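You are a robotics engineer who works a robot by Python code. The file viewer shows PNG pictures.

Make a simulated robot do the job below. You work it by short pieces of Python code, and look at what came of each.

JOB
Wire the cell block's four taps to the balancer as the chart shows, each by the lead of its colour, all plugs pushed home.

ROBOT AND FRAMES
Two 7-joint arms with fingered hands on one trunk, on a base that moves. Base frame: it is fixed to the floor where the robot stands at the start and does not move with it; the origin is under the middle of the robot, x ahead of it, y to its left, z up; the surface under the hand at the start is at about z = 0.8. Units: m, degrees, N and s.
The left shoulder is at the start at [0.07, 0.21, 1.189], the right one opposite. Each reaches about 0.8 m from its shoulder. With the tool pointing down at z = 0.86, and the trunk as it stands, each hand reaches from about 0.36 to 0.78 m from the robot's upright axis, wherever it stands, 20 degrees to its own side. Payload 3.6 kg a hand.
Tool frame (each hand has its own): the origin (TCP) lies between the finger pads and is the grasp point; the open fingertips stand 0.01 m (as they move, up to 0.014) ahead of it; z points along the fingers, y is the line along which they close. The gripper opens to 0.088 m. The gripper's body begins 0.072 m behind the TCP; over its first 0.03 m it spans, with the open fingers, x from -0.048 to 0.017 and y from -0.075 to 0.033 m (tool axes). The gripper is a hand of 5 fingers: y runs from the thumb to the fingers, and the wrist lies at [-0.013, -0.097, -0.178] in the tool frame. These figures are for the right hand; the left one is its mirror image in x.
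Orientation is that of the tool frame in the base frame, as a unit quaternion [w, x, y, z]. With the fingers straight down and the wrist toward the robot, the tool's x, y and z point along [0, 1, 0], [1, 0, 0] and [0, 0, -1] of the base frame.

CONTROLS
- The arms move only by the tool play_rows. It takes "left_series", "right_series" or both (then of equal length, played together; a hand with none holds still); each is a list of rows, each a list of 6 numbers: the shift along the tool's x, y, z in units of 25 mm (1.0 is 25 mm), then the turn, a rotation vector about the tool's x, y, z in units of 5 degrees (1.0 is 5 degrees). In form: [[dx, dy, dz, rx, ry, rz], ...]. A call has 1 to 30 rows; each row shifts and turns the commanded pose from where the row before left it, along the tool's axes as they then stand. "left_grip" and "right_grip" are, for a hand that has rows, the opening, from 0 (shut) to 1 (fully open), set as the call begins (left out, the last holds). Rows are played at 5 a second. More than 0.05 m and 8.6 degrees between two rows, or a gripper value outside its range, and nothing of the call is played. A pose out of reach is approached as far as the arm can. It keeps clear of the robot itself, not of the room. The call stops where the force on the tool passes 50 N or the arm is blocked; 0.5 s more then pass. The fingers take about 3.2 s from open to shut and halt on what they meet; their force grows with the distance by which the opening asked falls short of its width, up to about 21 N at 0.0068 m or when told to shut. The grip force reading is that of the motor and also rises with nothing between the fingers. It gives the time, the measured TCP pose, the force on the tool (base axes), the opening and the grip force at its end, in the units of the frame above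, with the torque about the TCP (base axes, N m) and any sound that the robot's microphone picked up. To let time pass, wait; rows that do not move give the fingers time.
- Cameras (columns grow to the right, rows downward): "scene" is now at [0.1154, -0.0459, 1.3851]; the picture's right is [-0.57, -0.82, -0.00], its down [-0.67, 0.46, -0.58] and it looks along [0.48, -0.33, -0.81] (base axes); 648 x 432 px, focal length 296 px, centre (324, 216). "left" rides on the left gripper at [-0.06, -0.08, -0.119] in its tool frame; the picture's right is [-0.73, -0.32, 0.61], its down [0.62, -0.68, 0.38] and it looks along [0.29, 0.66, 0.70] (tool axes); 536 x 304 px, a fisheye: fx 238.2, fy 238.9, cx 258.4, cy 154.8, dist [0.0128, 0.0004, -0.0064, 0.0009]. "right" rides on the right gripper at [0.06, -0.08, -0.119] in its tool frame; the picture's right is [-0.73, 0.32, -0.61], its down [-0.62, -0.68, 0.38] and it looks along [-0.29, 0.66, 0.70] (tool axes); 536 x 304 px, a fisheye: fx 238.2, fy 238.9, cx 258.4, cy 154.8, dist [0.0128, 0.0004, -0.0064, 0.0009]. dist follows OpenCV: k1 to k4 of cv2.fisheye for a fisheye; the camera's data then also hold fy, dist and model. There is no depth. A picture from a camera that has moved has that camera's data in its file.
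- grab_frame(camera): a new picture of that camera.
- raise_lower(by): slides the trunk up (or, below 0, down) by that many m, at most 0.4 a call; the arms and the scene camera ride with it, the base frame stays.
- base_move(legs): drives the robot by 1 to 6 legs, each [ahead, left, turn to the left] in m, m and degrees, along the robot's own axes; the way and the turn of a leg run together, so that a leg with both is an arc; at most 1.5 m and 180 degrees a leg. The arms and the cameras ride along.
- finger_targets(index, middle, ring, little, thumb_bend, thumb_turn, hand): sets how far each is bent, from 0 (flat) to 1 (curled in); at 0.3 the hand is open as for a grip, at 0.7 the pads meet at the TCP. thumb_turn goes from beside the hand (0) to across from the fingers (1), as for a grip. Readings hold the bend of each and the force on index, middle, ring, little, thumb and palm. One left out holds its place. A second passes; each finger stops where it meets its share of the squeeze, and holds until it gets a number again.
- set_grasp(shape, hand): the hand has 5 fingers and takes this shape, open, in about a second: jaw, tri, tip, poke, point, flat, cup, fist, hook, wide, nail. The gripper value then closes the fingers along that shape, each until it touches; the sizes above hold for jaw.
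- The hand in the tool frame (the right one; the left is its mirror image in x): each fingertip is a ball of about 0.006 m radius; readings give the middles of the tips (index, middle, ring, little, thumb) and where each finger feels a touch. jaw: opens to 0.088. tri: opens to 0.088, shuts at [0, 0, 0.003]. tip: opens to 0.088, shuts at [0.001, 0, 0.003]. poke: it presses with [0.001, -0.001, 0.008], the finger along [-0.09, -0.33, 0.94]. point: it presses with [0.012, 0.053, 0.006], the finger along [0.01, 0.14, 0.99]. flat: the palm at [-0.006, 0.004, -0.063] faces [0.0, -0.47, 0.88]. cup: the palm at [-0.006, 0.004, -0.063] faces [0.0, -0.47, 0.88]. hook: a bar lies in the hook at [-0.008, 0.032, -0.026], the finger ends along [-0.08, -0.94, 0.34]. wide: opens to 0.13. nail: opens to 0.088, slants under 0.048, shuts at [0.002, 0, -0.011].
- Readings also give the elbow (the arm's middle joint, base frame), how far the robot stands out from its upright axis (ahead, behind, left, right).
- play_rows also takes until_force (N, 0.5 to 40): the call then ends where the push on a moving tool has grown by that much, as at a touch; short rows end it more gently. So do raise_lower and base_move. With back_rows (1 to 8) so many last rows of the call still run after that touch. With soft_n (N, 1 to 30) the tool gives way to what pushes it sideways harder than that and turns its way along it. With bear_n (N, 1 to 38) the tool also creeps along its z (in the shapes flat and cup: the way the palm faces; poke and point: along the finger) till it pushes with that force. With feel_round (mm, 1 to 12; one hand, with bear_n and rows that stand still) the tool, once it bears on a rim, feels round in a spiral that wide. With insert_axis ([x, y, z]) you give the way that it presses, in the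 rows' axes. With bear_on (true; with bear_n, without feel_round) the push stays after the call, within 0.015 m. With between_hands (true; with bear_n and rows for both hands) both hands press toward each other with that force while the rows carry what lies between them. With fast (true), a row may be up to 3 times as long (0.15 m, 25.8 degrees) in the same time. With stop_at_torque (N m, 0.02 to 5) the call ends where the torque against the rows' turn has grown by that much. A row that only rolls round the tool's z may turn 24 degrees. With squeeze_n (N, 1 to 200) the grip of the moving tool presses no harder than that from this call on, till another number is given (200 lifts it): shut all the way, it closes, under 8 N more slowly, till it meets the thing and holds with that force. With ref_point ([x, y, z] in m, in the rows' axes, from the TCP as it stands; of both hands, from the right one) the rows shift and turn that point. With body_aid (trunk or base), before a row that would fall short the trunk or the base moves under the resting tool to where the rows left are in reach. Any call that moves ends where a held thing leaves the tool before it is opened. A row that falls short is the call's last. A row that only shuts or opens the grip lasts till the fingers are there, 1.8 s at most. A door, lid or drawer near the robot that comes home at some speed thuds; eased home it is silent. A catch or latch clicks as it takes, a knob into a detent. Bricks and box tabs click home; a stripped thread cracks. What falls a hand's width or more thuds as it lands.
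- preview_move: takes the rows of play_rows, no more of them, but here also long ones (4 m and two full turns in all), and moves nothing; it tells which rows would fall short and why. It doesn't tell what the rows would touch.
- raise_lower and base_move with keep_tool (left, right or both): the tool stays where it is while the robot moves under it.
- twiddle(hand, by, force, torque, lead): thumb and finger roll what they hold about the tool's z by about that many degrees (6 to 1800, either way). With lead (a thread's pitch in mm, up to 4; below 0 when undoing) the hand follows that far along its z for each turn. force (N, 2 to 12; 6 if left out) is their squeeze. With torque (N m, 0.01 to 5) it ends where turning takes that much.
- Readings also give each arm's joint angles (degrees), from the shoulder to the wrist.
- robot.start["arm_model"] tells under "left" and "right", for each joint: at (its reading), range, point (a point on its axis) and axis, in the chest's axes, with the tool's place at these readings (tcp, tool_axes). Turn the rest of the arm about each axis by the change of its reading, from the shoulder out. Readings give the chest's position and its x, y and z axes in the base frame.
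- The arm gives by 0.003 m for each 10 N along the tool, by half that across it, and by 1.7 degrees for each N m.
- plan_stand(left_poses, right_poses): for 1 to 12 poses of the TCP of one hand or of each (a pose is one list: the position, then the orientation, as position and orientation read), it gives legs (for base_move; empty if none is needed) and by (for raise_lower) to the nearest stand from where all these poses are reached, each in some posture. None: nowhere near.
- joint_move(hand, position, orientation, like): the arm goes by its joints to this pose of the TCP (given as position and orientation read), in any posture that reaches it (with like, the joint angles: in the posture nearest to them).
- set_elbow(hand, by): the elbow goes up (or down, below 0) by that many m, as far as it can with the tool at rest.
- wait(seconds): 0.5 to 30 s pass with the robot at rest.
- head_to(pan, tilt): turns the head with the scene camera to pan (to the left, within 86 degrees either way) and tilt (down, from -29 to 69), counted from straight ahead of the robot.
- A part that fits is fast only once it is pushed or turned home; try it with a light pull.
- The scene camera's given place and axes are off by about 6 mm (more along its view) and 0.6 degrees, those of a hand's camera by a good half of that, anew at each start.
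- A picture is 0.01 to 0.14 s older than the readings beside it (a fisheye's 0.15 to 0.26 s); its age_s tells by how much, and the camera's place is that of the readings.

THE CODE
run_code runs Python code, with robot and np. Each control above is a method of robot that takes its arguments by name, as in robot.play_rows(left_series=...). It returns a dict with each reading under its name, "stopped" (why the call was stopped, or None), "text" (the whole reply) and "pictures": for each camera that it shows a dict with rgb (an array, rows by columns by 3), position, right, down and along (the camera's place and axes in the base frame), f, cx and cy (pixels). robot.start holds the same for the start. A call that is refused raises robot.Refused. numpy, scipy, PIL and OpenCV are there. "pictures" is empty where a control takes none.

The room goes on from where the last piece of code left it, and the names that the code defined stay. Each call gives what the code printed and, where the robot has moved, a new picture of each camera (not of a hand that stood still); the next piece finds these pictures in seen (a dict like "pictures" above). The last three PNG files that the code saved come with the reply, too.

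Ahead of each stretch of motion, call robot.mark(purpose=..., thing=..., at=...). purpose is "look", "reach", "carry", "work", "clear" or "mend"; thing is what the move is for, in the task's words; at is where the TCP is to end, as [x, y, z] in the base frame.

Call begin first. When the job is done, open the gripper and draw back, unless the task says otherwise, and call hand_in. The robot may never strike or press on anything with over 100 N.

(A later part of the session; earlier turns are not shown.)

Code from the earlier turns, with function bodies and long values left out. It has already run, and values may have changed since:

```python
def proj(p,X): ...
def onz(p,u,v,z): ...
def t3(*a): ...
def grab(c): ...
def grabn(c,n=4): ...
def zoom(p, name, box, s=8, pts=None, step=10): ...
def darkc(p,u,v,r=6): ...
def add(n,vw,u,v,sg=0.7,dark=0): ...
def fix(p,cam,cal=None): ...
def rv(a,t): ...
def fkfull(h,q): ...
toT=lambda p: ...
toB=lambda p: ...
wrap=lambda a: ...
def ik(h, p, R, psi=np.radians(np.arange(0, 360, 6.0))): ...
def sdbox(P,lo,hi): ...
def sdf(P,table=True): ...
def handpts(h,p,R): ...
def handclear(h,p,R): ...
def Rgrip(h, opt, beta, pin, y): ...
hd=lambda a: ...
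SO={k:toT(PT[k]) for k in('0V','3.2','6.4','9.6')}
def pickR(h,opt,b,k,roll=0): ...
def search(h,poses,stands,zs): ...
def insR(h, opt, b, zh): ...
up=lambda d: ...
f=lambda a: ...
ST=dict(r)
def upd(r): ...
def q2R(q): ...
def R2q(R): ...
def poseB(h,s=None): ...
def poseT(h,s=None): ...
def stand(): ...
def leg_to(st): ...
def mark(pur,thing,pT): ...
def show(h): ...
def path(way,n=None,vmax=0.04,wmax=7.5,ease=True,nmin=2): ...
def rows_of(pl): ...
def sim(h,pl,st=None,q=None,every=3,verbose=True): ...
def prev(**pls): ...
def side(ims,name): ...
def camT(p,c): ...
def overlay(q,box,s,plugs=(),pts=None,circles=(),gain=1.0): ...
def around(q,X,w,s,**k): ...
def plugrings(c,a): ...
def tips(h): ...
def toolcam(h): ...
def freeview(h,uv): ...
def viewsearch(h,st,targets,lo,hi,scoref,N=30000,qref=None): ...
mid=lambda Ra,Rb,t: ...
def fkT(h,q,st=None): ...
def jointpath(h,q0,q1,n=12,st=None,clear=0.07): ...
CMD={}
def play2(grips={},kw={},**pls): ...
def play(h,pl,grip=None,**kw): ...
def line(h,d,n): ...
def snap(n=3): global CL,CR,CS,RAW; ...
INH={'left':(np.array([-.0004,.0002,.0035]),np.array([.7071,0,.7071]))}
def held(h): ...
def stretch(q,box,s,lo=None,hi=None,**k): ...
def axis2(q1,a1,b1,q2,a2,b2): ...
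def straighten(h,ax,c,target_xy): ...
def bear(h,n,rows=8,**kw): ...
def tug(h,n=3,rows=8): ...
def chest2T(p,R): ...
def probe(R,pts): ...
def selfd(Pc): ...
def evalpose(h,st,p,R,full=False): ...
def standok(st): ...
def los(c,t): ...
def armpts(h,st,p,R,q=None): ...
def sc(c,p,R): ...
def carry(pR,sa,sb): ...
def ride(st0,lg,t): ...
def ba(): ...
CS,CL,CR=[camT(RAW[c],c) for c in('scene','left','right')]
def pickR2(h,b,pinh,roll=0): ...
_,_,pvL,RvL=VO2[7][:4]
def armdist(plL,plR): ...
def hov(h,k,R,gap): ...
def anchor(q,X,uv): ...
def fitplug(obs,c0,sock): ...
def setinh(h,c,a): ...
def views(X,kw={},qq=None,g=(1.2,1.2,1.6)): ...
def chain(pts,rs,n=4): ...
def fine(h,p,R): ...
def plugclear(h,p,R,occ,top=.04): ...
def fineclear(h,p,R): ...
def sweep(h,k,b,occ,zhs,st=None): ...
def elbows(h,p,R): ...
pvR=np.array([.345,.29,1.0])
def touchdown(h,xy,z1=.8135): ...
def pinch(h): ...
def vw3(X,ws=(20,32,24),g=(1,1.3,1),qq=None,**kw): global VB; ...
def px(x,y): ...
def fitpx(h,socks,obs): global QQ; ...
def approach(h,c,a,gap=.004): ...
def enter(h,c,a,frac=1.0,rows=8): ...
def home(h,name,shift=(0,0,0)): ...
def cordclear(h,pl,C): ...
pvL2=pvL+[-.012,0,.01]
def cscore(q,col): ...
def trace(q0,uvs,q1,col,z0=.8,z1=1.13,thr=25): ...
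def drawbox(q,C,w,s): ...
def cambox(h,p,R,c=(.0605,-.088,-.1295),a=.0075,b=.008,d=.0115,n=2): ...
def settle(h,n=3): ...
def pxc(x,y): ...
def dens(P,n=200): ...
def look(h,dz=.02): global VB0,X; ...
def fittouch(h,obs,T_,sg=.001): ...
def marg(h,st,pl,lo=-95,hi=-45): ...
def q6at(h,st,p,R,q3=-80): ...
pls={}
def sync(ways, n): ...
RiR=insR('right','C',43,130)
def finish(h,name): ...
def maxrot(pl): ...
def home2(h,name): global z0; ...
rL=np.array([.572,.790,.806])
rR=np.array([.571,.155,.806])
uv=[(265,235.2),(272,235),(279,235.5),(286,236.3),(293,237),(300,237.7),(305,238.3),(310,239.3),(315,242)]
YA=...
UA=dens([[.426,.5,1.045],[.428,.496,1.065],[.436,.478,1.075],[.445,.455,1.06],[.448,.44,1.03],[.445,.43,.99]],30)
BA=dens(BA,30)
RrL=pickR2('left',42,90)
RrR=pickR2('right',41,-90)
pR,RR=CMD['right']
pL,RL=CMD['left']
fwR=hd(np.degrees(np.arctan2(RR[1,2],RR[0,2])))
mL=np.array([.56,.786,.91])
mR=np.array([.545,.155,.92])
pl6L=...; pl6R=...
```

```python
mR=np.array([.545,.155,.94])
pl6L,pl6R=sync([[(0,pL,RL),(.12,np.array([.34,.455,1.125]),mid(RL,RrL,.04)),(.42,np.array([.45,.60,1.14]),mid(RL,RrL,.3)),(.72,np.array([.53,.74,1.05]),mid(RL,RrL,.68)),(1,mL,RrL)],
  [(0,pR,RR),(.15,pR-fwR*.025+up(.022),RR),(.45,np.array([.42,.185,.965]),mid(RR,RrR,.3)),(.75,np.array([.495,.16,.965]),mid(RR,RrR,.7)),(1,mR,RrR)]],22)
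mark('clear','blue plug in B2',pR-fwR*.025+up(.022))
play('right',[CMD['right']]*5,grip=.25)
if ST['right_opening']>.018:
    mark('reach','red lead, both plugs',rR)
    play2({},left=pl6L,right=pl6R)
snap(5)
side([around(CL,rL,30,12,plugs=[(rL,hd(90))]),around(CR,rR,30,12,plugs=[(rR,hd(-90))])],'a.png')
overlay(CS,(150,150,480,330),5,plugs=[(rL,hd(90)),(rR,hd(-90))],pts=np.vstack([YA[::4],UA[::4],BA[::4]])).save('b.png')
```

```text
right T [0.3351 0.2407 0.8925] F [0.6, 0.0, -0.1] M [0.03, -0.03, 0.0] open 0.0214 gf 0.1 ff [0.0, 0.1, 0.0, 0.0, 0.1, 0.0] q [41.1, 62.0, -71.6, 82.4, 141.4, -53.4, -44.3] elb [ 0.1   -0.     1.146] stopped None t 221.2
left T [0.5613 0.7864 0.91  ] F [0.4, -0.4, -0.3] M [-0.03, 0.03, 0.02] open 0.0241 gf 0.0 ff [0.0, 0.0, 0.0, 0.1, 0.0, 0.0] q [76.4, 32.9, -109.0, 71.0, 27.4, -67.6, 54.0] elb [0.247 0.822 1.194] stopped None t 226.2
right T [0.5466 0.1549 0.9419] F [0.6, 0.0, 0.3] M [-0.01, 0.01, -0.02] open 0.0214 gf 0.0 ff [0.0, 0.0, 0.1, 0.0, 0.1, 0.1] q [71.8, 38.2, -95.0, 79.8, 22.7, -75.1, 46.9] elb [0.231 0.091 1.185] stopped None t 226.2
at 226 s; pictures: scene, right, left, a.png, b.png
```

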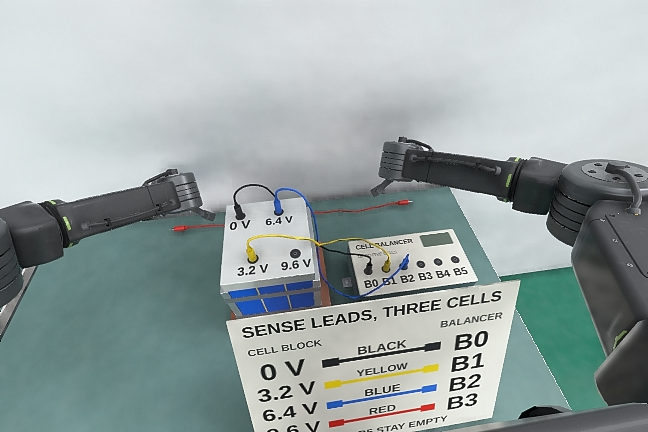

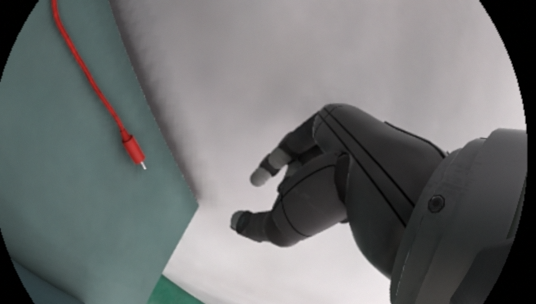

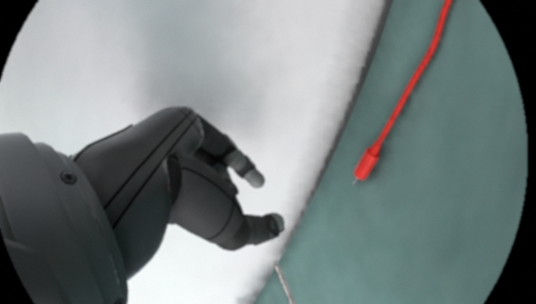

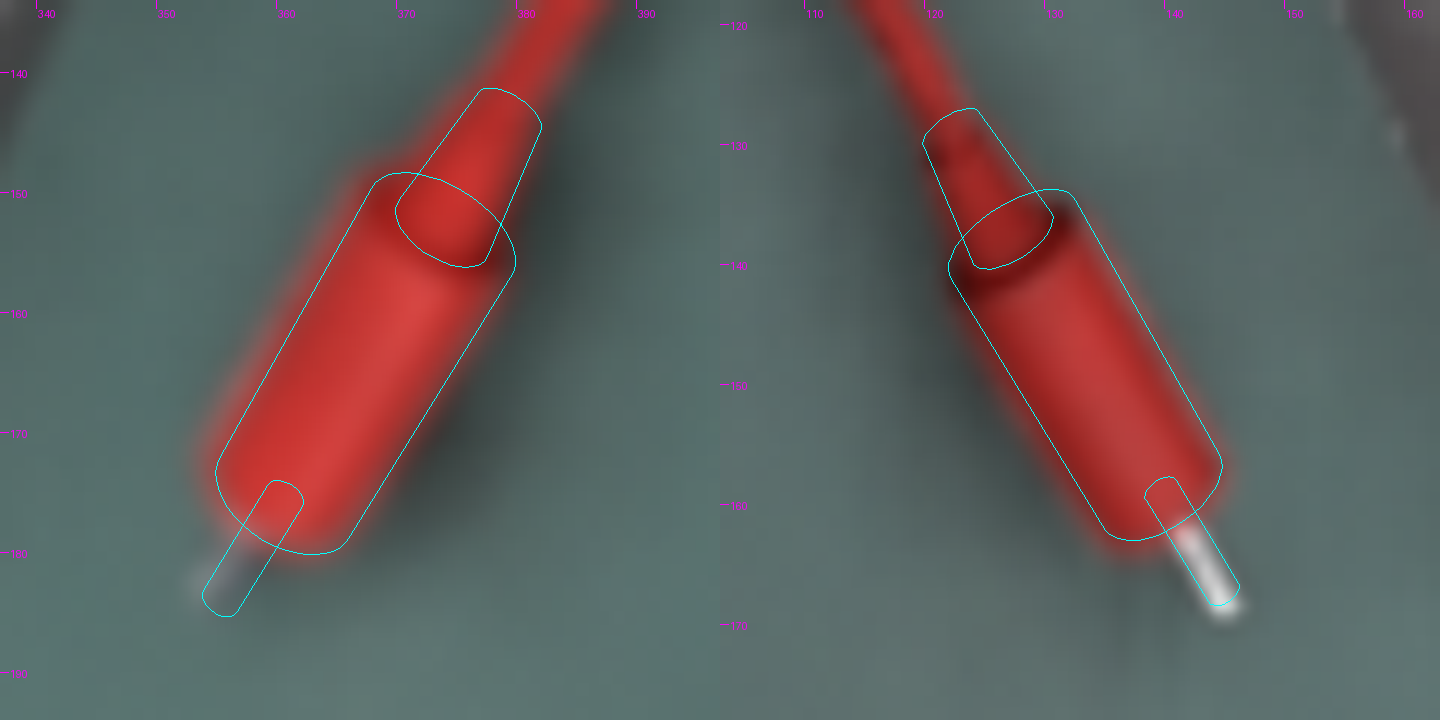

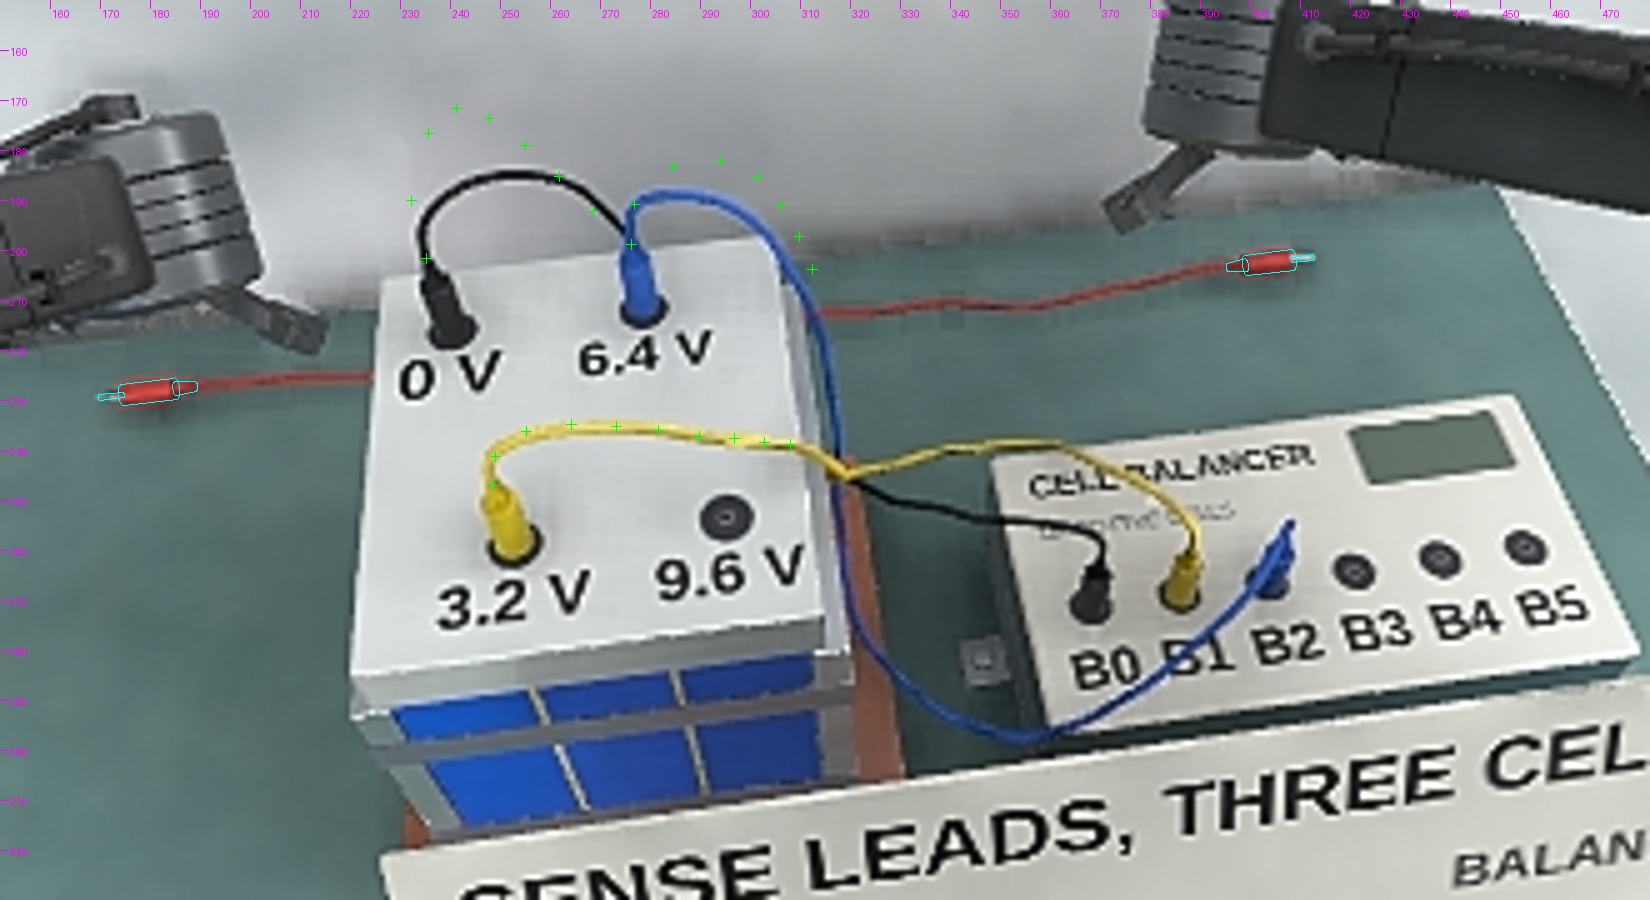

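```python
print(onz(CR,198,205,.8),onz(CR,150,105,.8),onz(CL,330,166,.8),onz(CL,375,55,.8),onz(CL,369,55,.8))
upd(robot.set_elbow(hand='right',by=0.065));show('right')
rL=np.array([.5725,.790,.806]);rR=np.array([.571,.1543,.806])
for hh in('left','right'):CMD[hh]=((CMD[hh][0]+poseT(hh)[0])/2,CMD[hh][1])
hL=rL+[-.002,-.004,.024];hR=rR+[-.002,.004,.024]
pl7L=path([CMD['left'],(hL,RrL)],n=7);pl7R=path([CMD['right'],(hR,RrR)],n=7)
sim('left',pl7L);sim('right',pl7R)
prev(left=pl7L+[(hL-up(.022),RrL)],right=pl7R+[(hR-up(.022),RrR)])
```

```text
[ 0.6151 -0.0011  0.8   ] [0.6185 0.1744 0.8   ] [0.6171 0.8386 0.8   ] [0.6187 0.7069 0.8   ] [0.6252 0.71   0.8   ]
right T [0.5471 0.1562 0.942 ] F [-0.1, -0.9, -1.3] M [-0.02, 0.01, 0.01] open 0.0214 gf 0.0 ff [0.0, 0.0, 0.1, 0.0, 0.0, 0.1] q [89.6, 32.8, -124.7, 79.8, 36.6, -67.1, 61.8] elb [0.254 0.115 1.247] stopped None t 227.5
0 [0.561 0.786 0.91 ] [  78.   31. -112.   70.   29.  -67.   55.] elb [0.25 0.84 1.2 ] arm 0.075 self 0.116 hand 0.025 jm 14 dq 3
3 [0.564 0.786 0.88 ] [  73.   28. -111.   63.   28.  -64.   55.] elb [0.25 0.82 1.18] arm 0.058 self 0.110 hand 0.026 jm 17 dq 4
6 [0.57  0.786 0.835] [  67.   22. -110.   50.   26.  -57.   56.] elb [0.26 0.79 1.15] arm 0.044 self 0.097 hand 0.020 jm 24 dq 3
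7 [0.57  0.786 0.83 ] [  66.   22. -110.   48.   26.  -56.   56.] elb [0.26 0.79 1.14] arm 0.043 self 0.095 hand 0.019 jm 25 dq 2
0 [0.546 0.156 0.941] [  90.   32. -126.   79.   38.  -66.   62.] elb [0.26 0.1  1.26] arm 0.130 self 0.115 hand 0.044 jm 15 dq 2
3 [0.555 0.157 0.899] [  83.   29. -125.   70.   35.  -62.   63.] elb [0.26 0.12 1.23] arm 0.107 self 0.110 hand 0.035 jm 19 dq 5
6 [0.568 0.158 0.837] [  73.   21. -123.   51.   34.  -55.   62.] elb [0.27 0.16 1.17] arm 0.066 self 0.094 hand 0.022 jm 24 dq 5
7 [0.569 0.158 0.83 ] [  71.   20. -122.   49.   34.  -54.   62.] elb [0.27 0.16 1.17] arm 0.060 self 0.092 hand 0.021 jm 25 dq 3
every row is in reach
at 227 s; pictures: scene
```

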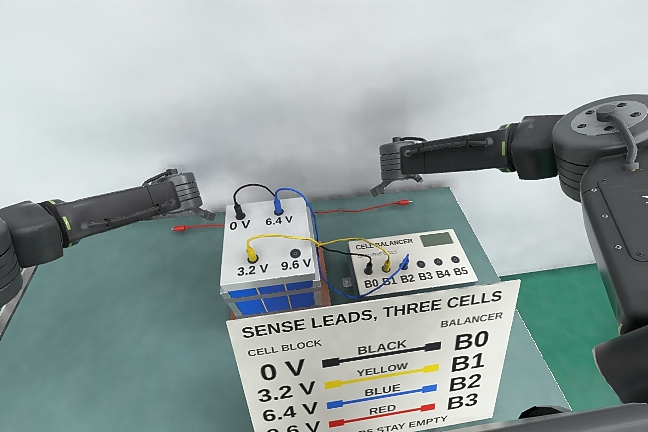

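```python
play2({},left=pl7L,right=pl7R)
snap(6)
side([around(CL,rL,40,10,plugs=[(rL,hd(90))],pts=tips('left')[[0,4]]),around(CR,rR,40,10,plugs=[(rR,hd(-90))],pts=tips('right')[[0,4]])],'a.png')
print(tips('left')[[0,4]],tips('right')[[0,4]])
```

```text
left T [0.5705 0.7857 0.8305] F [-0.4, -0.2, -0.2] M [0.0, 0.01, 0.03] open 0.0241 gf 0.0 ff [0.0, 0.1, 0.0, 0.1, 0.1, 0.0] q [66.2, 23.0, -108.1, 49.9, 23.8, -57.0, 55.8] elb [0.25  0.773 1.142] stopped None t 229.8
right T [0.5698 0.1584 0.8293] F [-0.3, 0.1, 0.1] M [0.03, -0.01, 0.03] open 0.0215 gf 0.1 ff [0.0, 0.0, 0.0, 0.0, 0.0, 0.1] q [71.7, 20.3, -122.2, 50.0, 32.9, -54.1, 62.1] elb [0.258 0.176 1.158] stopped None t 229.8
[[0.5886 0.7874 0.8281]
 [0.5523 0.7875 0.8285]] [[0.5869 0.1546 0.8256]
 [0.5529 0.1559 0.8269]]
at 230 s; pictures: scene, right, left, a.png
```

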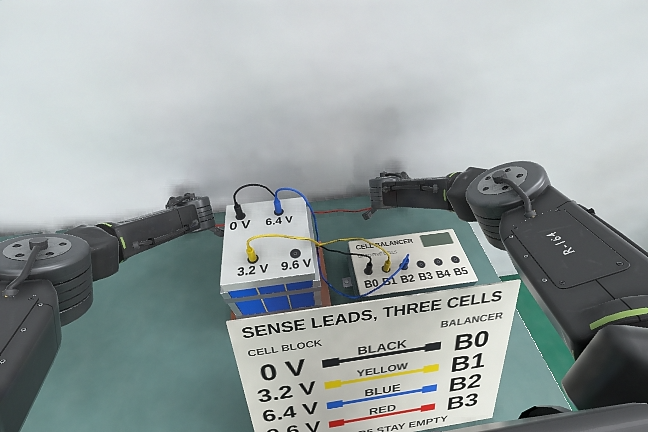

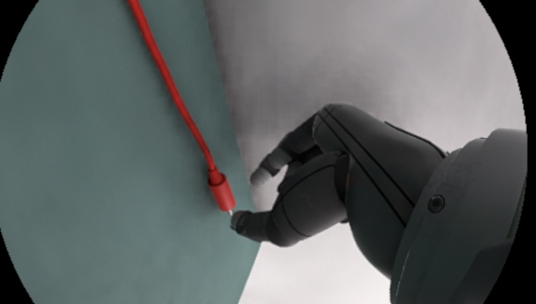

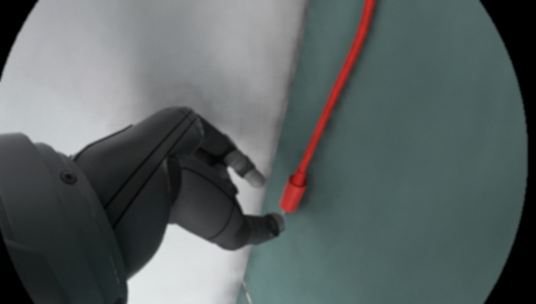

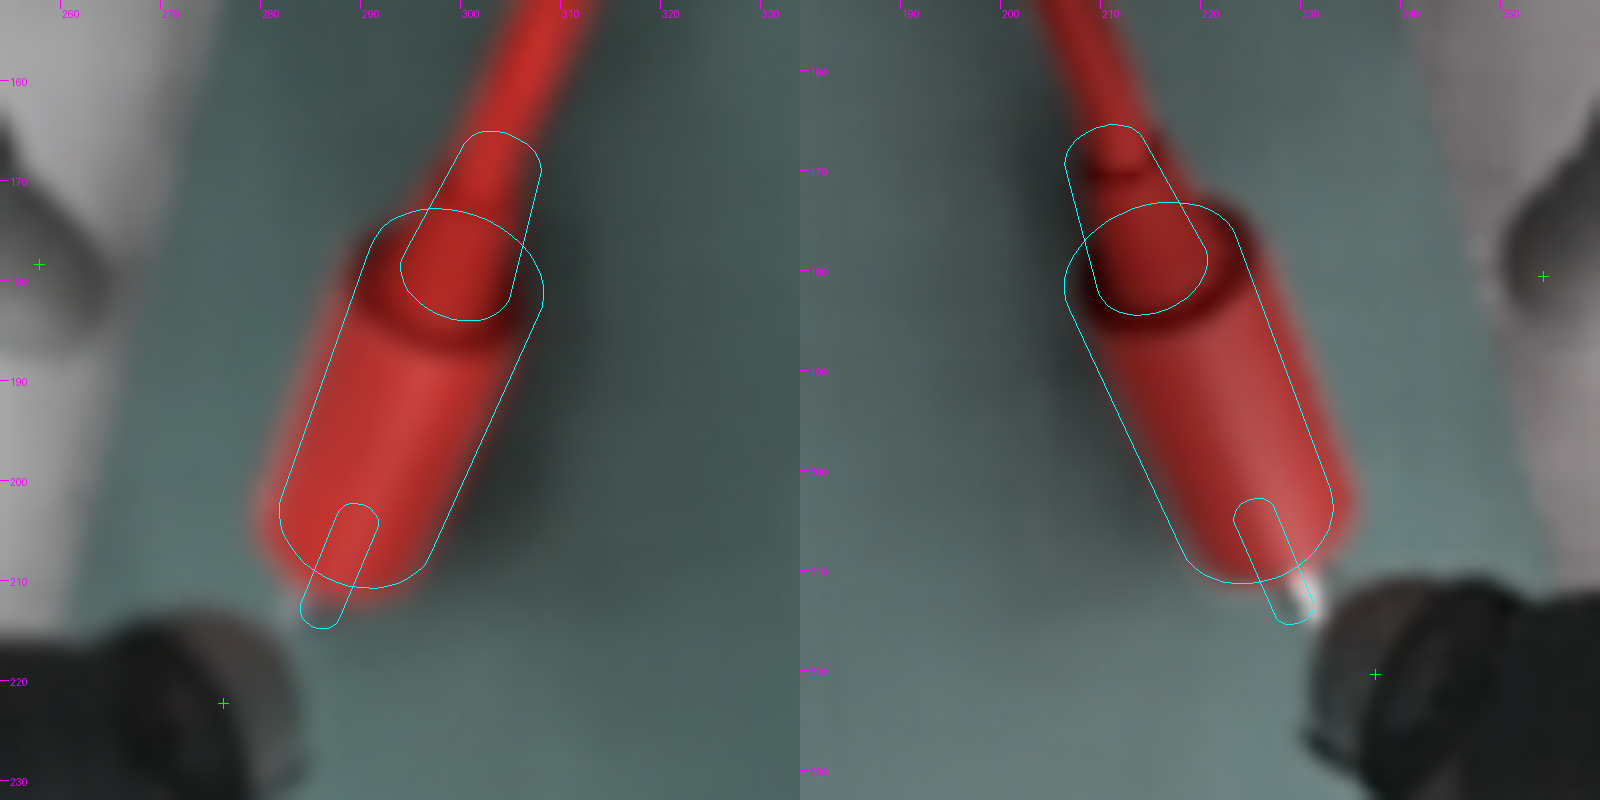

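```python
u,v=proj(CL,rL);rL2=onz(CL,u-1.8,v+.8,.807);u,v=proj(CR,rR);rR2=onz(CR,u+2.0,v-.1,.807);print(rL2,rR2)
for hh,r_,dy in(('left',rL2,-.005),('right',rR2,.005)):
    p=poseT(hh)[0];R=CMD[hh][1];CMD[hh]=(p,R);q=np.array([r_[0]-.0005,r_[1]+dy,.815])
    pls[hh]=path([(p,R),(q,R)],n=3)
play2({},**pls)
for hh in('left','right'):
    play(hh,line(hh,up(-.009),5),until_force=2.5);print(tips(hh)[[0,4]],ST.get(hh+'_touch'))
snap(6)
side([around(CL,rL2,40,10,plugs=[(rL2,hd(90))],pts=tips('left')[[0,4]]),around(CR,rR2,40,10,plugs=[(rR2,hd(-90))],pts=tips('right')[[0,4]])],'a.png')
```

```text
[0.5728 0.791  0.807 ] [0.5719 0.1536 0.807 ]
left T [0.5717 0.7851 0.815 ] F [-0.1, -0.4, 0.1] M [0.0, 0.0, 0.0] open 0.0241 gf 0.1 ff [0.0, 0.1, 0.0, 0.0, 0.0, 0.0] q [64.1, 20.4, -107.8, 44.4, 23.3, -54.3, 55.8] elb [0.244 0.76  1.127] stopped None t 231.1
right T [0.5706 0.1583 0.8174] F [-0.3, -0.1, 0.6] M [-0.02, -0.03, 0.01] open 0.0215 gf 0.0 ff [0.0, 0.0, 0.1, 0.0, 0.1, 0.0] q [69.3, 18.3, -121.8, 45.2, 32.8, -52.0, 61.7] elb [0.257 0.185 1.146] stopped None t 231.1
left T [0.5712 0.7859 0.8087] F [0.7, 0.3, 2.4] M [0.02, -0.06, 0.03] open 0.0209 gf 6.2 ff [2.8, 0.0, 0.1, 0.0, 2.2, 0.0] q [63.2, 19.3, -107.6, 42.1, 23.0, -53.2, 55.9] elb [0.25  0.753 1.121] stopped stopped in row 5 (left hand): the force on the tool changed by as much as was asked; the commanded pose now lies on the row's line, as far along as the tool got t 232.8
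["stopped in row 5 (left hand): the force on the tool changed by as much as was asked; the commanded pose now lies on the row's line, as far along as the tool got"]
[[0.5813 0.7874 0.806 ]
 [0.5589 0.7864 0.808 ]] [[-0.0019, 0.008, 0.0037], None, None, None, [-0.0007, -0.0079, 0.0031]]
right T [0.5712 0.1582 0.8096] F [-0.1, -0.6, 1.3] M [-0.01, -0.02, 0.01] open 0.0215 gf 0.2 ff [0.9, 0.1, 0.0, 0.1, 0.5, 0.1] q [67.9, 17.0, -121.4, 42.2, 32.8, -50.7, 61.3] elb [0.254 0.191 1.138] stopped stopped in row 5 (right hand): the force on the tool changed by as much as was asked; the commanded pose now lies on the row's line, as far along as the tool got t 234.8
["stopped in row 5 (right hand): the force on the tool changed by as much as was asked; the commanded pose now lies on the row's line, as far along as the tool got"]
[[0.5886 0.1567 0.8075]
 [0.5543 0.1557 0.8072]] [[0.0029, 0.0196, 0.0097], None, None, None, [0.0035, -0.0215, 0.0095]]
at 235 s; pictures: scene, right, left, a.png
```

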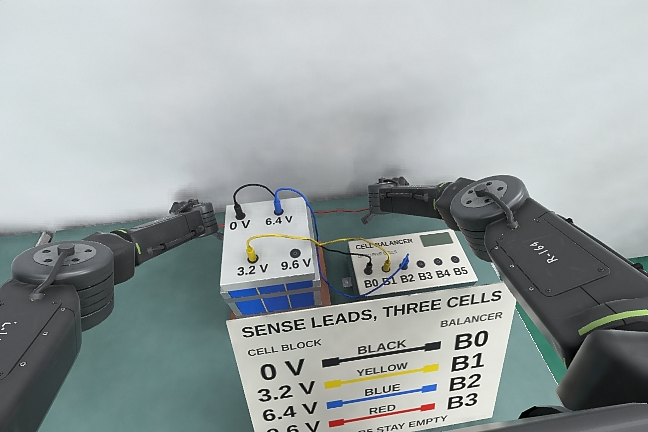

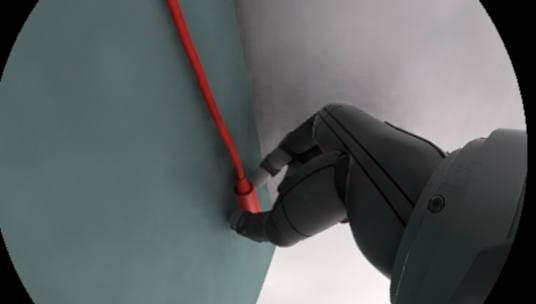

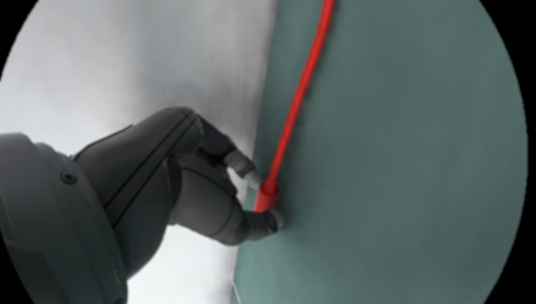

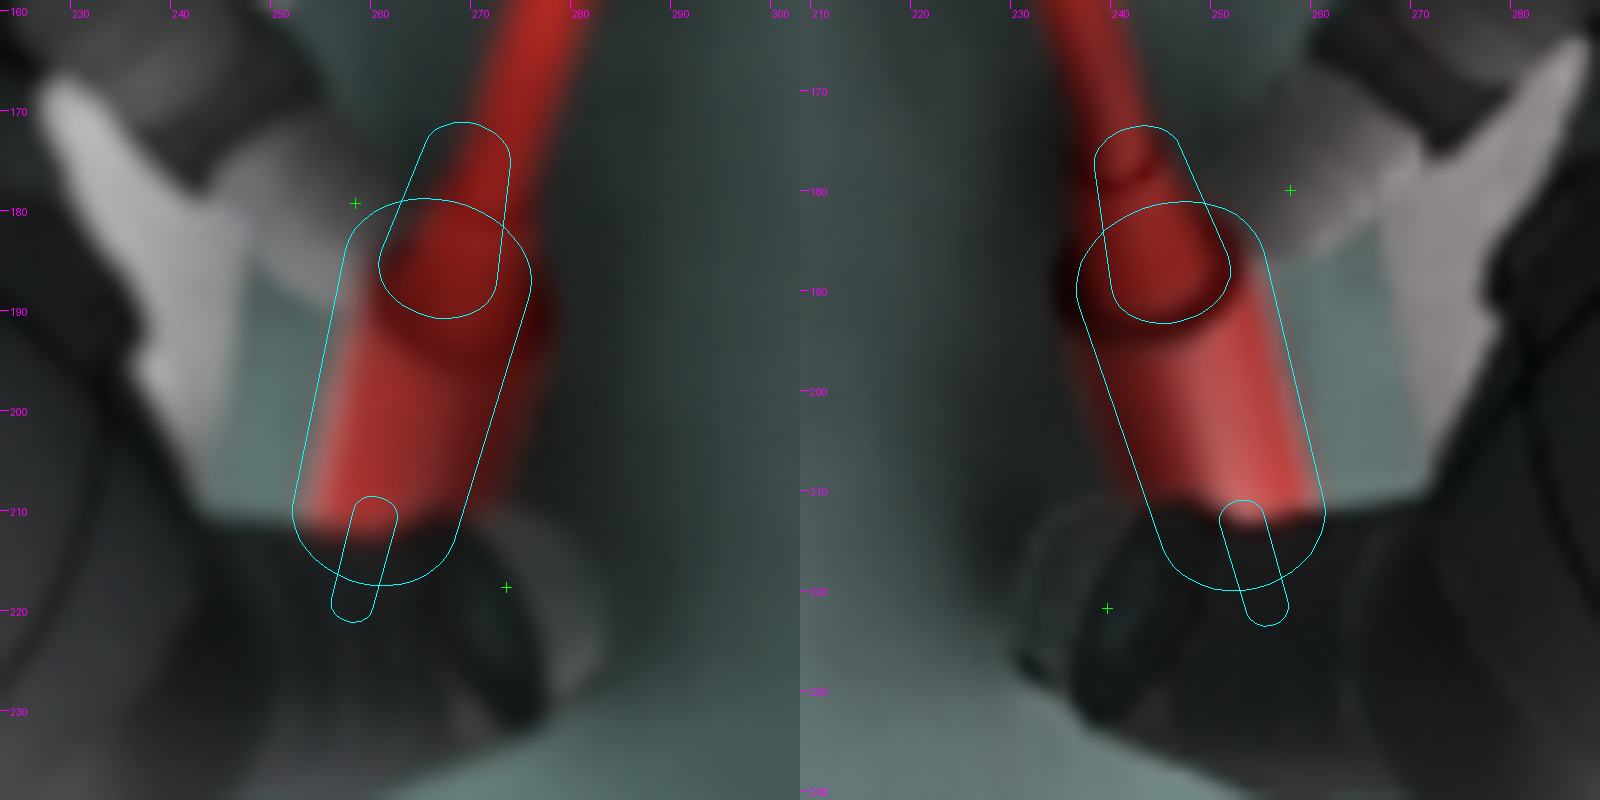

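```python
show('left');print(ST['left_fingertips'][0],ST['left_fingertips'][4],ST['left_touch'])
pls={}
for hh,d in(('left',[.0005,0,-.0012]),('right',[0,0,-.0012])):
    pl=line(hh,np.array(d),1);pls[hh]=pl+[pl[-1]]*3
play2({'left':0.0,'right':0.0},**pls)
for hh in('left','right'):print(ST[hh+'_fingertips'][0],ST[hh+'_fingertips'][4],ST.get(hh+'_touch'),tips(hh)[[0,4]].mean(0))
snap(6)
side([around(CL,rL2,40,10,plugs=[(rL2,hd(90))],pts=tips('left')[[0,4]],gain=1.5),around(CR,rR2,40,10,plugs=[(rR2,hd(-90))],pts=tips('right')[[0,4]],gain=1.5)],'a.png')
```

```text
left T [0.5713 0.7849 0.8089] F [-0.5, -0.8, 1.5] M [0.02, 0.01, 0.05] open 0.0205 gf 0.3 ff [0.3, 0.1, 0.1, 0.0, 0.9, 0.0] q [63.2, 19.3, -107.5, 41.9, 23.2, -53.1, 55.6] elb [0.25  0.753 1.121] stopped stopped in row 5 (right hand): the force on the tool changed by as much as was asked; the commanded pose now lies on the row's line, as far along as the tool got t 234.8
[-0.0006, 0.0151, 0.0026] [0.0006, -0.016, 0.003] [[-0.0026, 0.0178, 0.0102], None, None, None, [-0.0022, -0.02, 0.01]]
left T [0.5723 0.7863 0.8095] F [1.3, -0.4, 2.7] M [0.0, -0.07, 0.03] open 0.011 gf 21.1 ff [20.1, 0.0, 0.0, 0.0, 16.9, 0.0] q [63.1, 19.0, -107.5, 41.3, 23.1, -52.8, 55.7] elb [0.247 0.753 1.123] stopped None t 236.2
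right T [0.5722 0.1578 0.8096] F [3.2, 0.9, 6.2] M [-0.09, -0.08, 0.03] open 0.0021 gf 21.6 ff [25.9, 0.0, 0.1, 0.0, 20.3, 0.1] q [67.8, 17.0, -121.5, 41.9, 32.4, -50.6, 61.5] elb [0.255 0.196 1.137] stopped None t 236.2
[-0.0009, 0.0102, 0.0033] [0.0005, -0.0094, 0.0012] [[-0.0014, 0.0078, 0.0037], None, None, None, [-0.0002, -0.0048, 0.0014]] [0.5727 0.7877 0.8077]
[0.0, 0.0101, 0.0048] [-0.0003, -0.0082, 0.0019] [[0.0013, 0.0091, 0.0063], None, None, None, [-0.0003, -0.0048, 0.0013]] [0.5732 0.1555 0.8072]
at 236 s; pictures: scene, right, left, a.png
```

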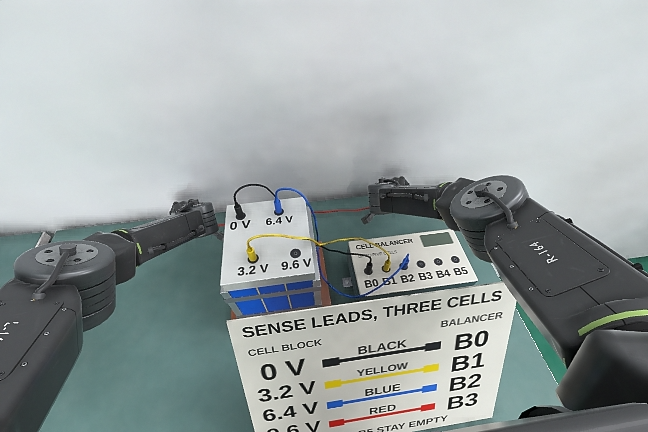

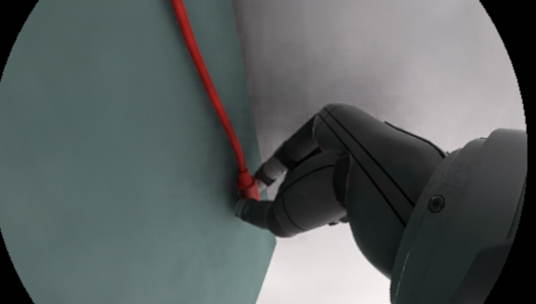

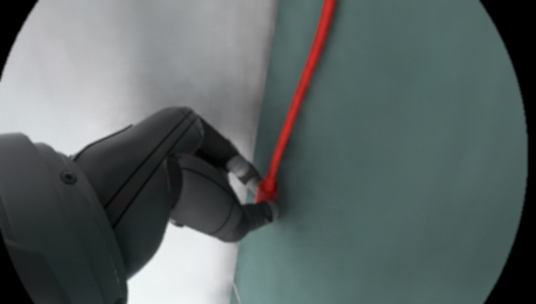

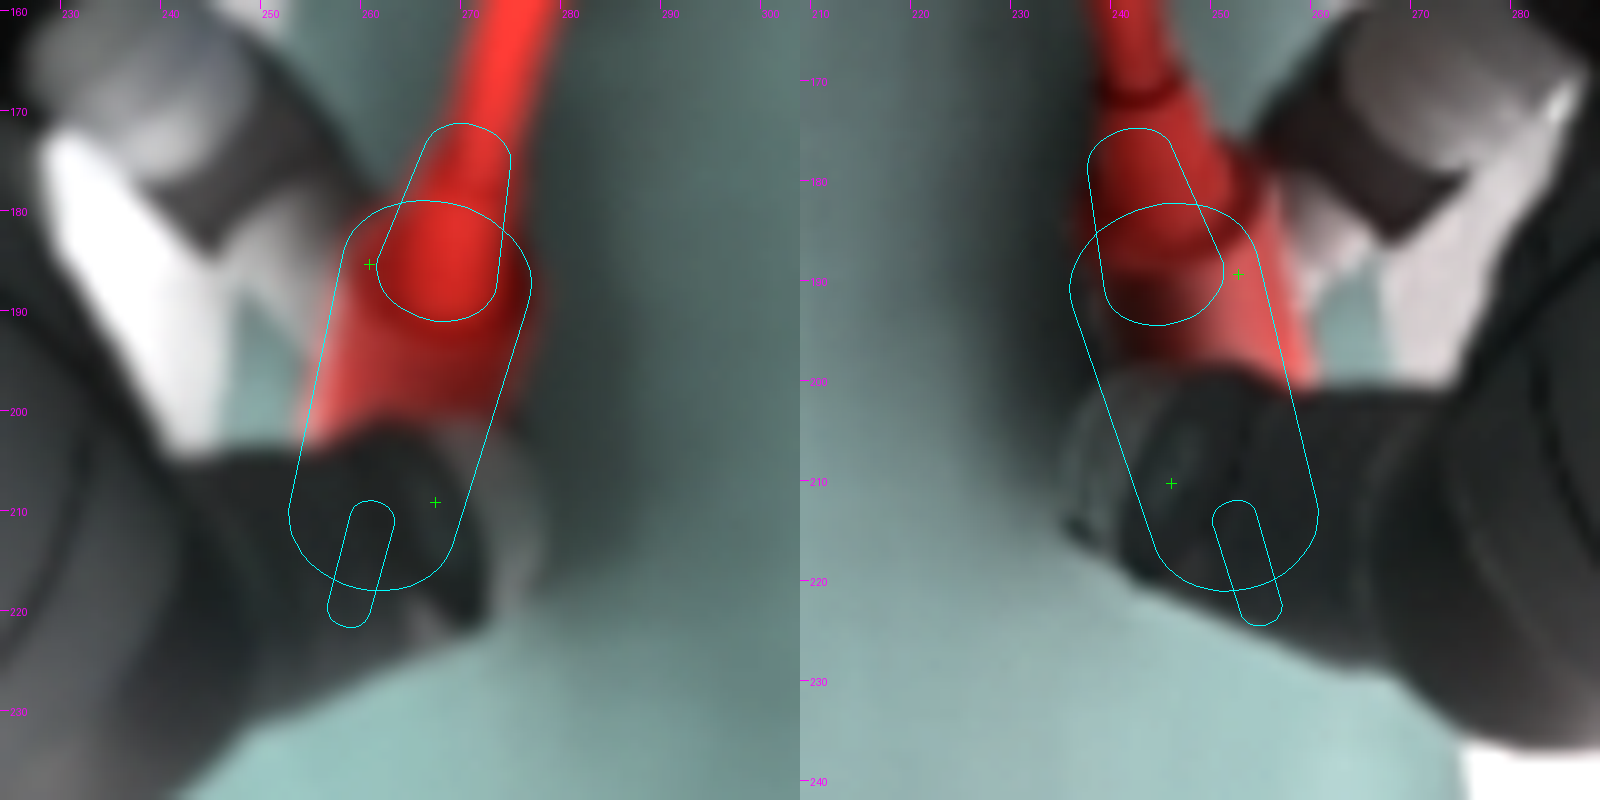

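```python
INH['left']=(np.array([.001,.0003,.0045]),np.array([np.cos(np.radians(42)),0,np.sin(np.radians(42))]))
INH['right']=(np.array([-.001,.001,.003]),np.array([-np.cos(np.radians(41)),0,np.sin(np.radians(41))]))
R9=insR('left','C',42,-145);RiR=insR('right','C',41,130)
t9=hov('left','9.6',R9,.012)
pL,RL=CMD['left'];pR,RR=CMD['right'];A=np.array
pl8L,pl8R=sync([[(0,pL,RL),(.09,A([.566,.783,.87]),RL),(.28,A([.555,.715,.995]),mid(RL,R9,.27)),(.46,A([.548,.595,1.075]),mid(RL,R9,.53)),(.61,A([.52,.495,1.12]),mid(RL,R9,.74)),(.73,A([.44,.45,1.13]),mid(RL,R9,.88)),(.88,A([.335,.458,1.105]),R9),(.955,t9+[-.008,-.003,.018],R9),(1,t9,R9)],
 [(0,pR,RR),(.09,A([.566,.162,.855]),RR),(.4,A([.525,.175,.96]),mid(RR,RiR,.33)),(.73,A([.43,.20,1.03]),mid(RR,RiR,.8)),(1,pvR+[0,-.01,0],RiR)]],30)
sim('left',pl8L,every=2);sim('right',pl8R);print(maxrot(pl8L),maxrot(pl8R),max(np.linalg.norm(a_[0]-b_[0]) for a_,b_ in zip(pl8L,pl8L[1:])),armdist(pl8L,pl8R))
print(cordclear('left',pl8L,np.vstack([BA,UA])));print([round(float(fineclear('left',*x)),3) for x in pl8L]);print([round(float(plugclear('left',*x,['0V','3.2','6.4'])),3) for x in pl8L])
print([round(float(np.linalg.norm(a_[0]-b_[0])),3) for a_,b_ in zip(pl8L,pl8R)])
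prev(left=pl8L,right=pl8R)
```

```text
0 [0.572 0.786 0.808] [  63.   17. -109.   38.   25.  -52.   55.] elb [0.25 0.76 1.13] arm 0.039 self 0.085 hand 0.018 jm 21 dq 4
2 [0.57  0.786 0.827] [  66.   21. -110.   46.   25.  -56.   56.] elb [0.26 0.78 1.14] arm 0.042 self 0.093 hand 0.020 jm 25 dq 5
4 [0.566 0.783 0.872] [  72.   27. -111.   60.   28.  -62.   55.] elb [0.26 0.82 1.18] arm 0.052 self 0.107 hand 0.023 jm 19 dq 7
6 [0.561 0.766 0.923] [  82.   34. -112.   72.   40.  -60.   48.] elb [0.25 0.85 1.23] arm 0.105 self 0.120 hand 0.022 jm 21 dq 7
8 [0.557 0.734 0.972] [  90.   36. -112.   78.   56.  -57.   39.] elb [0.24 0.86 1.26] arm 0.148 self 0.125 hand 0.026 jm 24 dq 8
10 [0.554 0.696 1.013] [  96.   36. -112.   78.   73.  -54.   29.] elb [0.24 0.86 1.29] arm 0.140 self 0.124 hand 0.024 jm 27 dq 9
12 [0.551 0.646 1.047] [ 100.   33. -112.   74.   90.  -53.   19.] elb [0.25 0.84 1.31] arm 0.127 self 0.118 hand 0.021 jm 28 dq 9
14 [0.548 0.593 1.076] [ 101.   28. -110.   68.  107.  -54.    9.] elb [0.26 0.82 1.32] arm 0.113 self 0.111 hand 0.020 jm 27 dq 8
16 [0.538 0.54  1.102] [ 102.   23. -109.   63.  121.  -56.    2.] elb [0.27 0.8  1.32] arm 0.103 self 0.104 hand 0.025 jm 25 dq 7
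18 [0.52  0.494 1.12 ] [ 101.   20. -109.   61.  134.  -56.   -4.] elb [0.28 0.78 1.32] arm 0.099 self 0.099 hand 0.039 jm 25 dq 6
20 [0.474 0.459 1.128] [ 102.   23. -109.   71.  141.  -52.   -4.] elb [0.27 0.8  1.33] arm 0.123 self 0.103 hand 0.082 jm 23 dq 7
22 [0.418 0.45  1.129] [ 103.   29. -110.   85.  147.  -45.   -6.] elb [0.26 0.83 1.33] arm 0.158 self 0.112 hand 0.112 jm 17 dq 7
24 [0.359 0.454 1.117] [ 103.   35. -113.   99.  151.  -38.   -9.] elb [0.24 0.86 1.32] arm 0.200 self 0.122 hand 0.097 jm 13 dq 6
26 [0.327 0.463 1.093] [ 100.   39. -115.  105.  155.  -35.  -16.] elb [0.23 0.87 1.31] arm 0.179 self 0.128 hand 0.071 jm 9 dq 2
28 [0.321 0.475 1.058] [  96.   41. -116.  105.  154.  -33.  -21.] elb [0.23 0.88 1.29] arm 0.151 self 0.130 hand 0.036 jm 10 dq 2
30 [0.328 0.477 1.047] [  94.   40. -116.  102.  154.  -34.  -23.] elb [0.23 0.88 1.28] arm 0.142 self 0.129 hand 0.025 jm 10 dq 1
0 [0.571 0.158 0.808] [  67.   16. -122.   39.   34.  -49.   60.] elb [0.26 0.18 1.14] arm 0.039 self 0.082 hand 0.019 jm 22 dq 3
3 [0.568 0.161 0.839] [  73.   20. -123.   51.   34.  -54.   62.] elb [0.27 0.16 1.17] arm 0.067 self 0.094 hand 0.022 jm 24 dq 5
6 [0.559 0.165 0.886] [  83.   29. -124.   67.   41.  -53.   59.] elb [0.26 0.11 1.23] arm 0.106 self 0.110 hand 0.030 jm 23 dq 5
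9 [0.545 0.169 0.925] [  92.   37. -126.   77.   52.  -46.   52.] elb [0.24 0.08 1.27] arm 0.137 self 0.122 hand 0.040 jm 21 dq 4
12 [0.527 0.174 0.957] [  99.   43. -129.   83.   69.  -39.   40.] elb [0.22 0.05 1.3 ] arm 0.158 self 0.130 hand 0.054 jm 18 dq 6
15 [0.502 0.181 0.988] [ 101.   51. -124.   85.   94.  -38.   15.] elb [0.18 0.02 1.3 ] arm 0.170 self 0.141 hand 0.073 jm 23 dq 9
18 [0.468 0.188 1.016] [ 100.   59. -118.   86.  117.  -43.   -6.] elb [ 0.15 -0.    1.29] arm 0.176 self 0.150 hand 0.101 jm 29 dq 9
21 [0.432 0.199 1.03 ] [  99.   62. -118.   85.  139.  -49.  -23.] elb [ 0.14 -0.01  1.29] arm 0.175 self 0.154 hand 0.131 jm 25 dq 7
24 [0.398 0.221 1.026] [  96.   65. -117.   89.  146.  -49.  -28.] elb [ 0.12 -0.02  1.28] arm 0.158 self 0.157 hand 0.140 jm 18 dq 2
27 [0.363 0.258 1.012] [  90.   67. -115.   95.  152.  -47.  -33.] elb [ 0.12 -0.02  1.26] arm 0.124 self 0.158 hand 0.121 jm 12 dq 3
30 [0.345 0.28  1.   ] [  85.   66. -113.   97.  155.  -45.  -36.] elb [ 0.12 -0.02  1.25] arm 0.102 self 0.158 hand 0.104 jm 9 dq 1
5.473408595328029 5.101832247829957 0.03211141056783635 0.153
[0.107, 0.102, 0.093, 0.081, 0.069, 0.072, 0.076, 0.066, 0.058, 0.053, 0.06, 0.072, 0.087, 0.077, 0.059, 0.047, 0.048, 0.059, 0.071, 0.066, 0.053, 0.05, 0.056, 0.044, 0.042, 0.046, 0.044, 0.038, 0.033, 0.027, 0.024]
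[-0.002, 0.005, 0.015, 0.017, 0.019, 0.022, 0.024, 0.026, 0.028, 0.03, 0.031, 0.031, 0.029, 0.027, 0.025, 0.026, 0.028, 0.033, 0.039, 0.055, 0.08, 0.102, 0.114, 0.109, 0.103, 0.092, 0.077, 0.054, 0.042, 0.035, 0.031]
[0.075, 0.072, 0.066, 0.06, 0.057, 0.066, 0.065, 0.059, 0.058, 0.069, 0.086, 0.104, 0.118, 0.109, 0.103, 0.101, 0.105, 0.104, 0.098, 0.09, 0.083, 0.081, 0.081, 0.071, 0.063, 0.059, 0.053, 0.042, 0.032, 0.025, 0.023]
[0.628, 0.627, 0.626, 0.624, 0.621, 0.614, 0.602, 0.587, 0.569, 0.551, 0.531, 0.507, 0.481, 0.454, 0.428, 0.402, 0.375, 0.35, 0.328, 0.305, 0.284, 0.271, 0.265, 0.259, 0.253, 0.245, 0.235, 0.225, 0.215, 0.207, 0.203]
every row is in reach
at 236 s; pictures: scene
```

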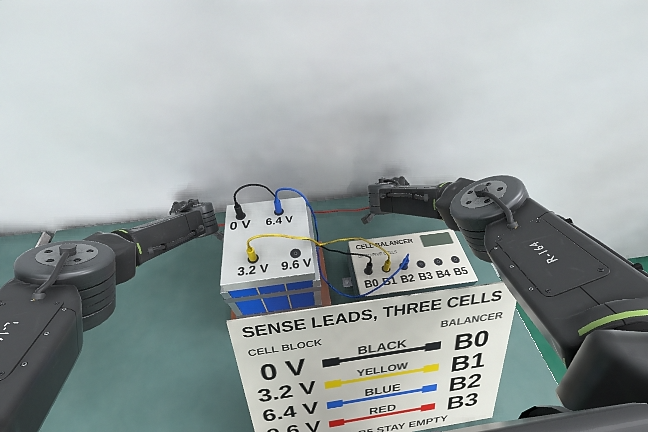

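```python
e9=t9+[-.005,-.002,.038]
pl8L,pl8R=sync([[(0,pL,RL),(.095,A([.566,.783,.87]),RL),(.3,A([.555,.715,.995]),mid(RL,R9,.27)),(.49,A([.548,.595,1.075]),mid(RL,R9,.53)),(.65,A([.52,.495,1.12]),mid(RL,R9,.74)),(.78,A([.44,.45,1.13]),mid(RL,R9,.88)),(.94,A([.34,.46,1.11]),R9),(1,e9,R9)],
 [(0,pR,RR),(.095,A([.566,.162,.855]),RR),(.42,A([.525,.175,.96]),mid(RR,RiR,.33)),(.75,A([.43,.20,1.03]),mid(RR,RiR,.8)),(1,pvR+[0,-.01,0],RiR)]],30)
mark('carry','red lead plug to 9.6 V',t9)
play2({},left=pl8L,right=pl8R)
h='left';S=SO['9.6'];print(ST['right_fingertips'][0],ST['right_fingertips'][4],ST['left_touch'],ST['right_touch'])
snap(5);X=S+up(.045)
side(vw3(X,ws=(32,53,53),plugs=[held(h)],circles=[(S,.009)]),'b.png');side(vw3(X,ws=(32,53,53)),'a.png');VB0=VB
```

```text
left T [0.3214 0.4762 1.0883] F [0.3, -0.8, -0.3] M [0.02, 0.03, -0.02] open 0.0116 gf 9.2 ff [7.4, 0.0, 0.0, 0.0, 7.1, 0.0] q [62.8, 43.5, -67.8, 107.3, 113.9, -55.8, 10.0] elb [0.201 0.872 1.167] stopped None t 243.7
right T [0.3437 0.2799 0.9986] F [-0.2, -0.1, -0.4] M [0.02, -0.03, 0.02] open 0.0036 gf 9.0 ff [10.2, 0.1, 0.0, 0.0, 10.2, 0.1] q [68.6, 67.8, -92.0, 98.3, 143.8, -48.1, -27.5] elb [ 0.116 -0.012  1.213] stopped None t 243.7
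[0.0005, 0.0086, 0.0039] [0.0015, -0.0114, 0.0021] [[-0.0012, 0.0065, 0.0033], None, None, None, [-0.0009, -0.0062, 0.0035]] [[0.0014, 0.0053, 0.0035], None, None, None, [0.0014, -0.0062, 0.0036]]
at 244 s; pictures: scene, right, left, b.png, a.png
```

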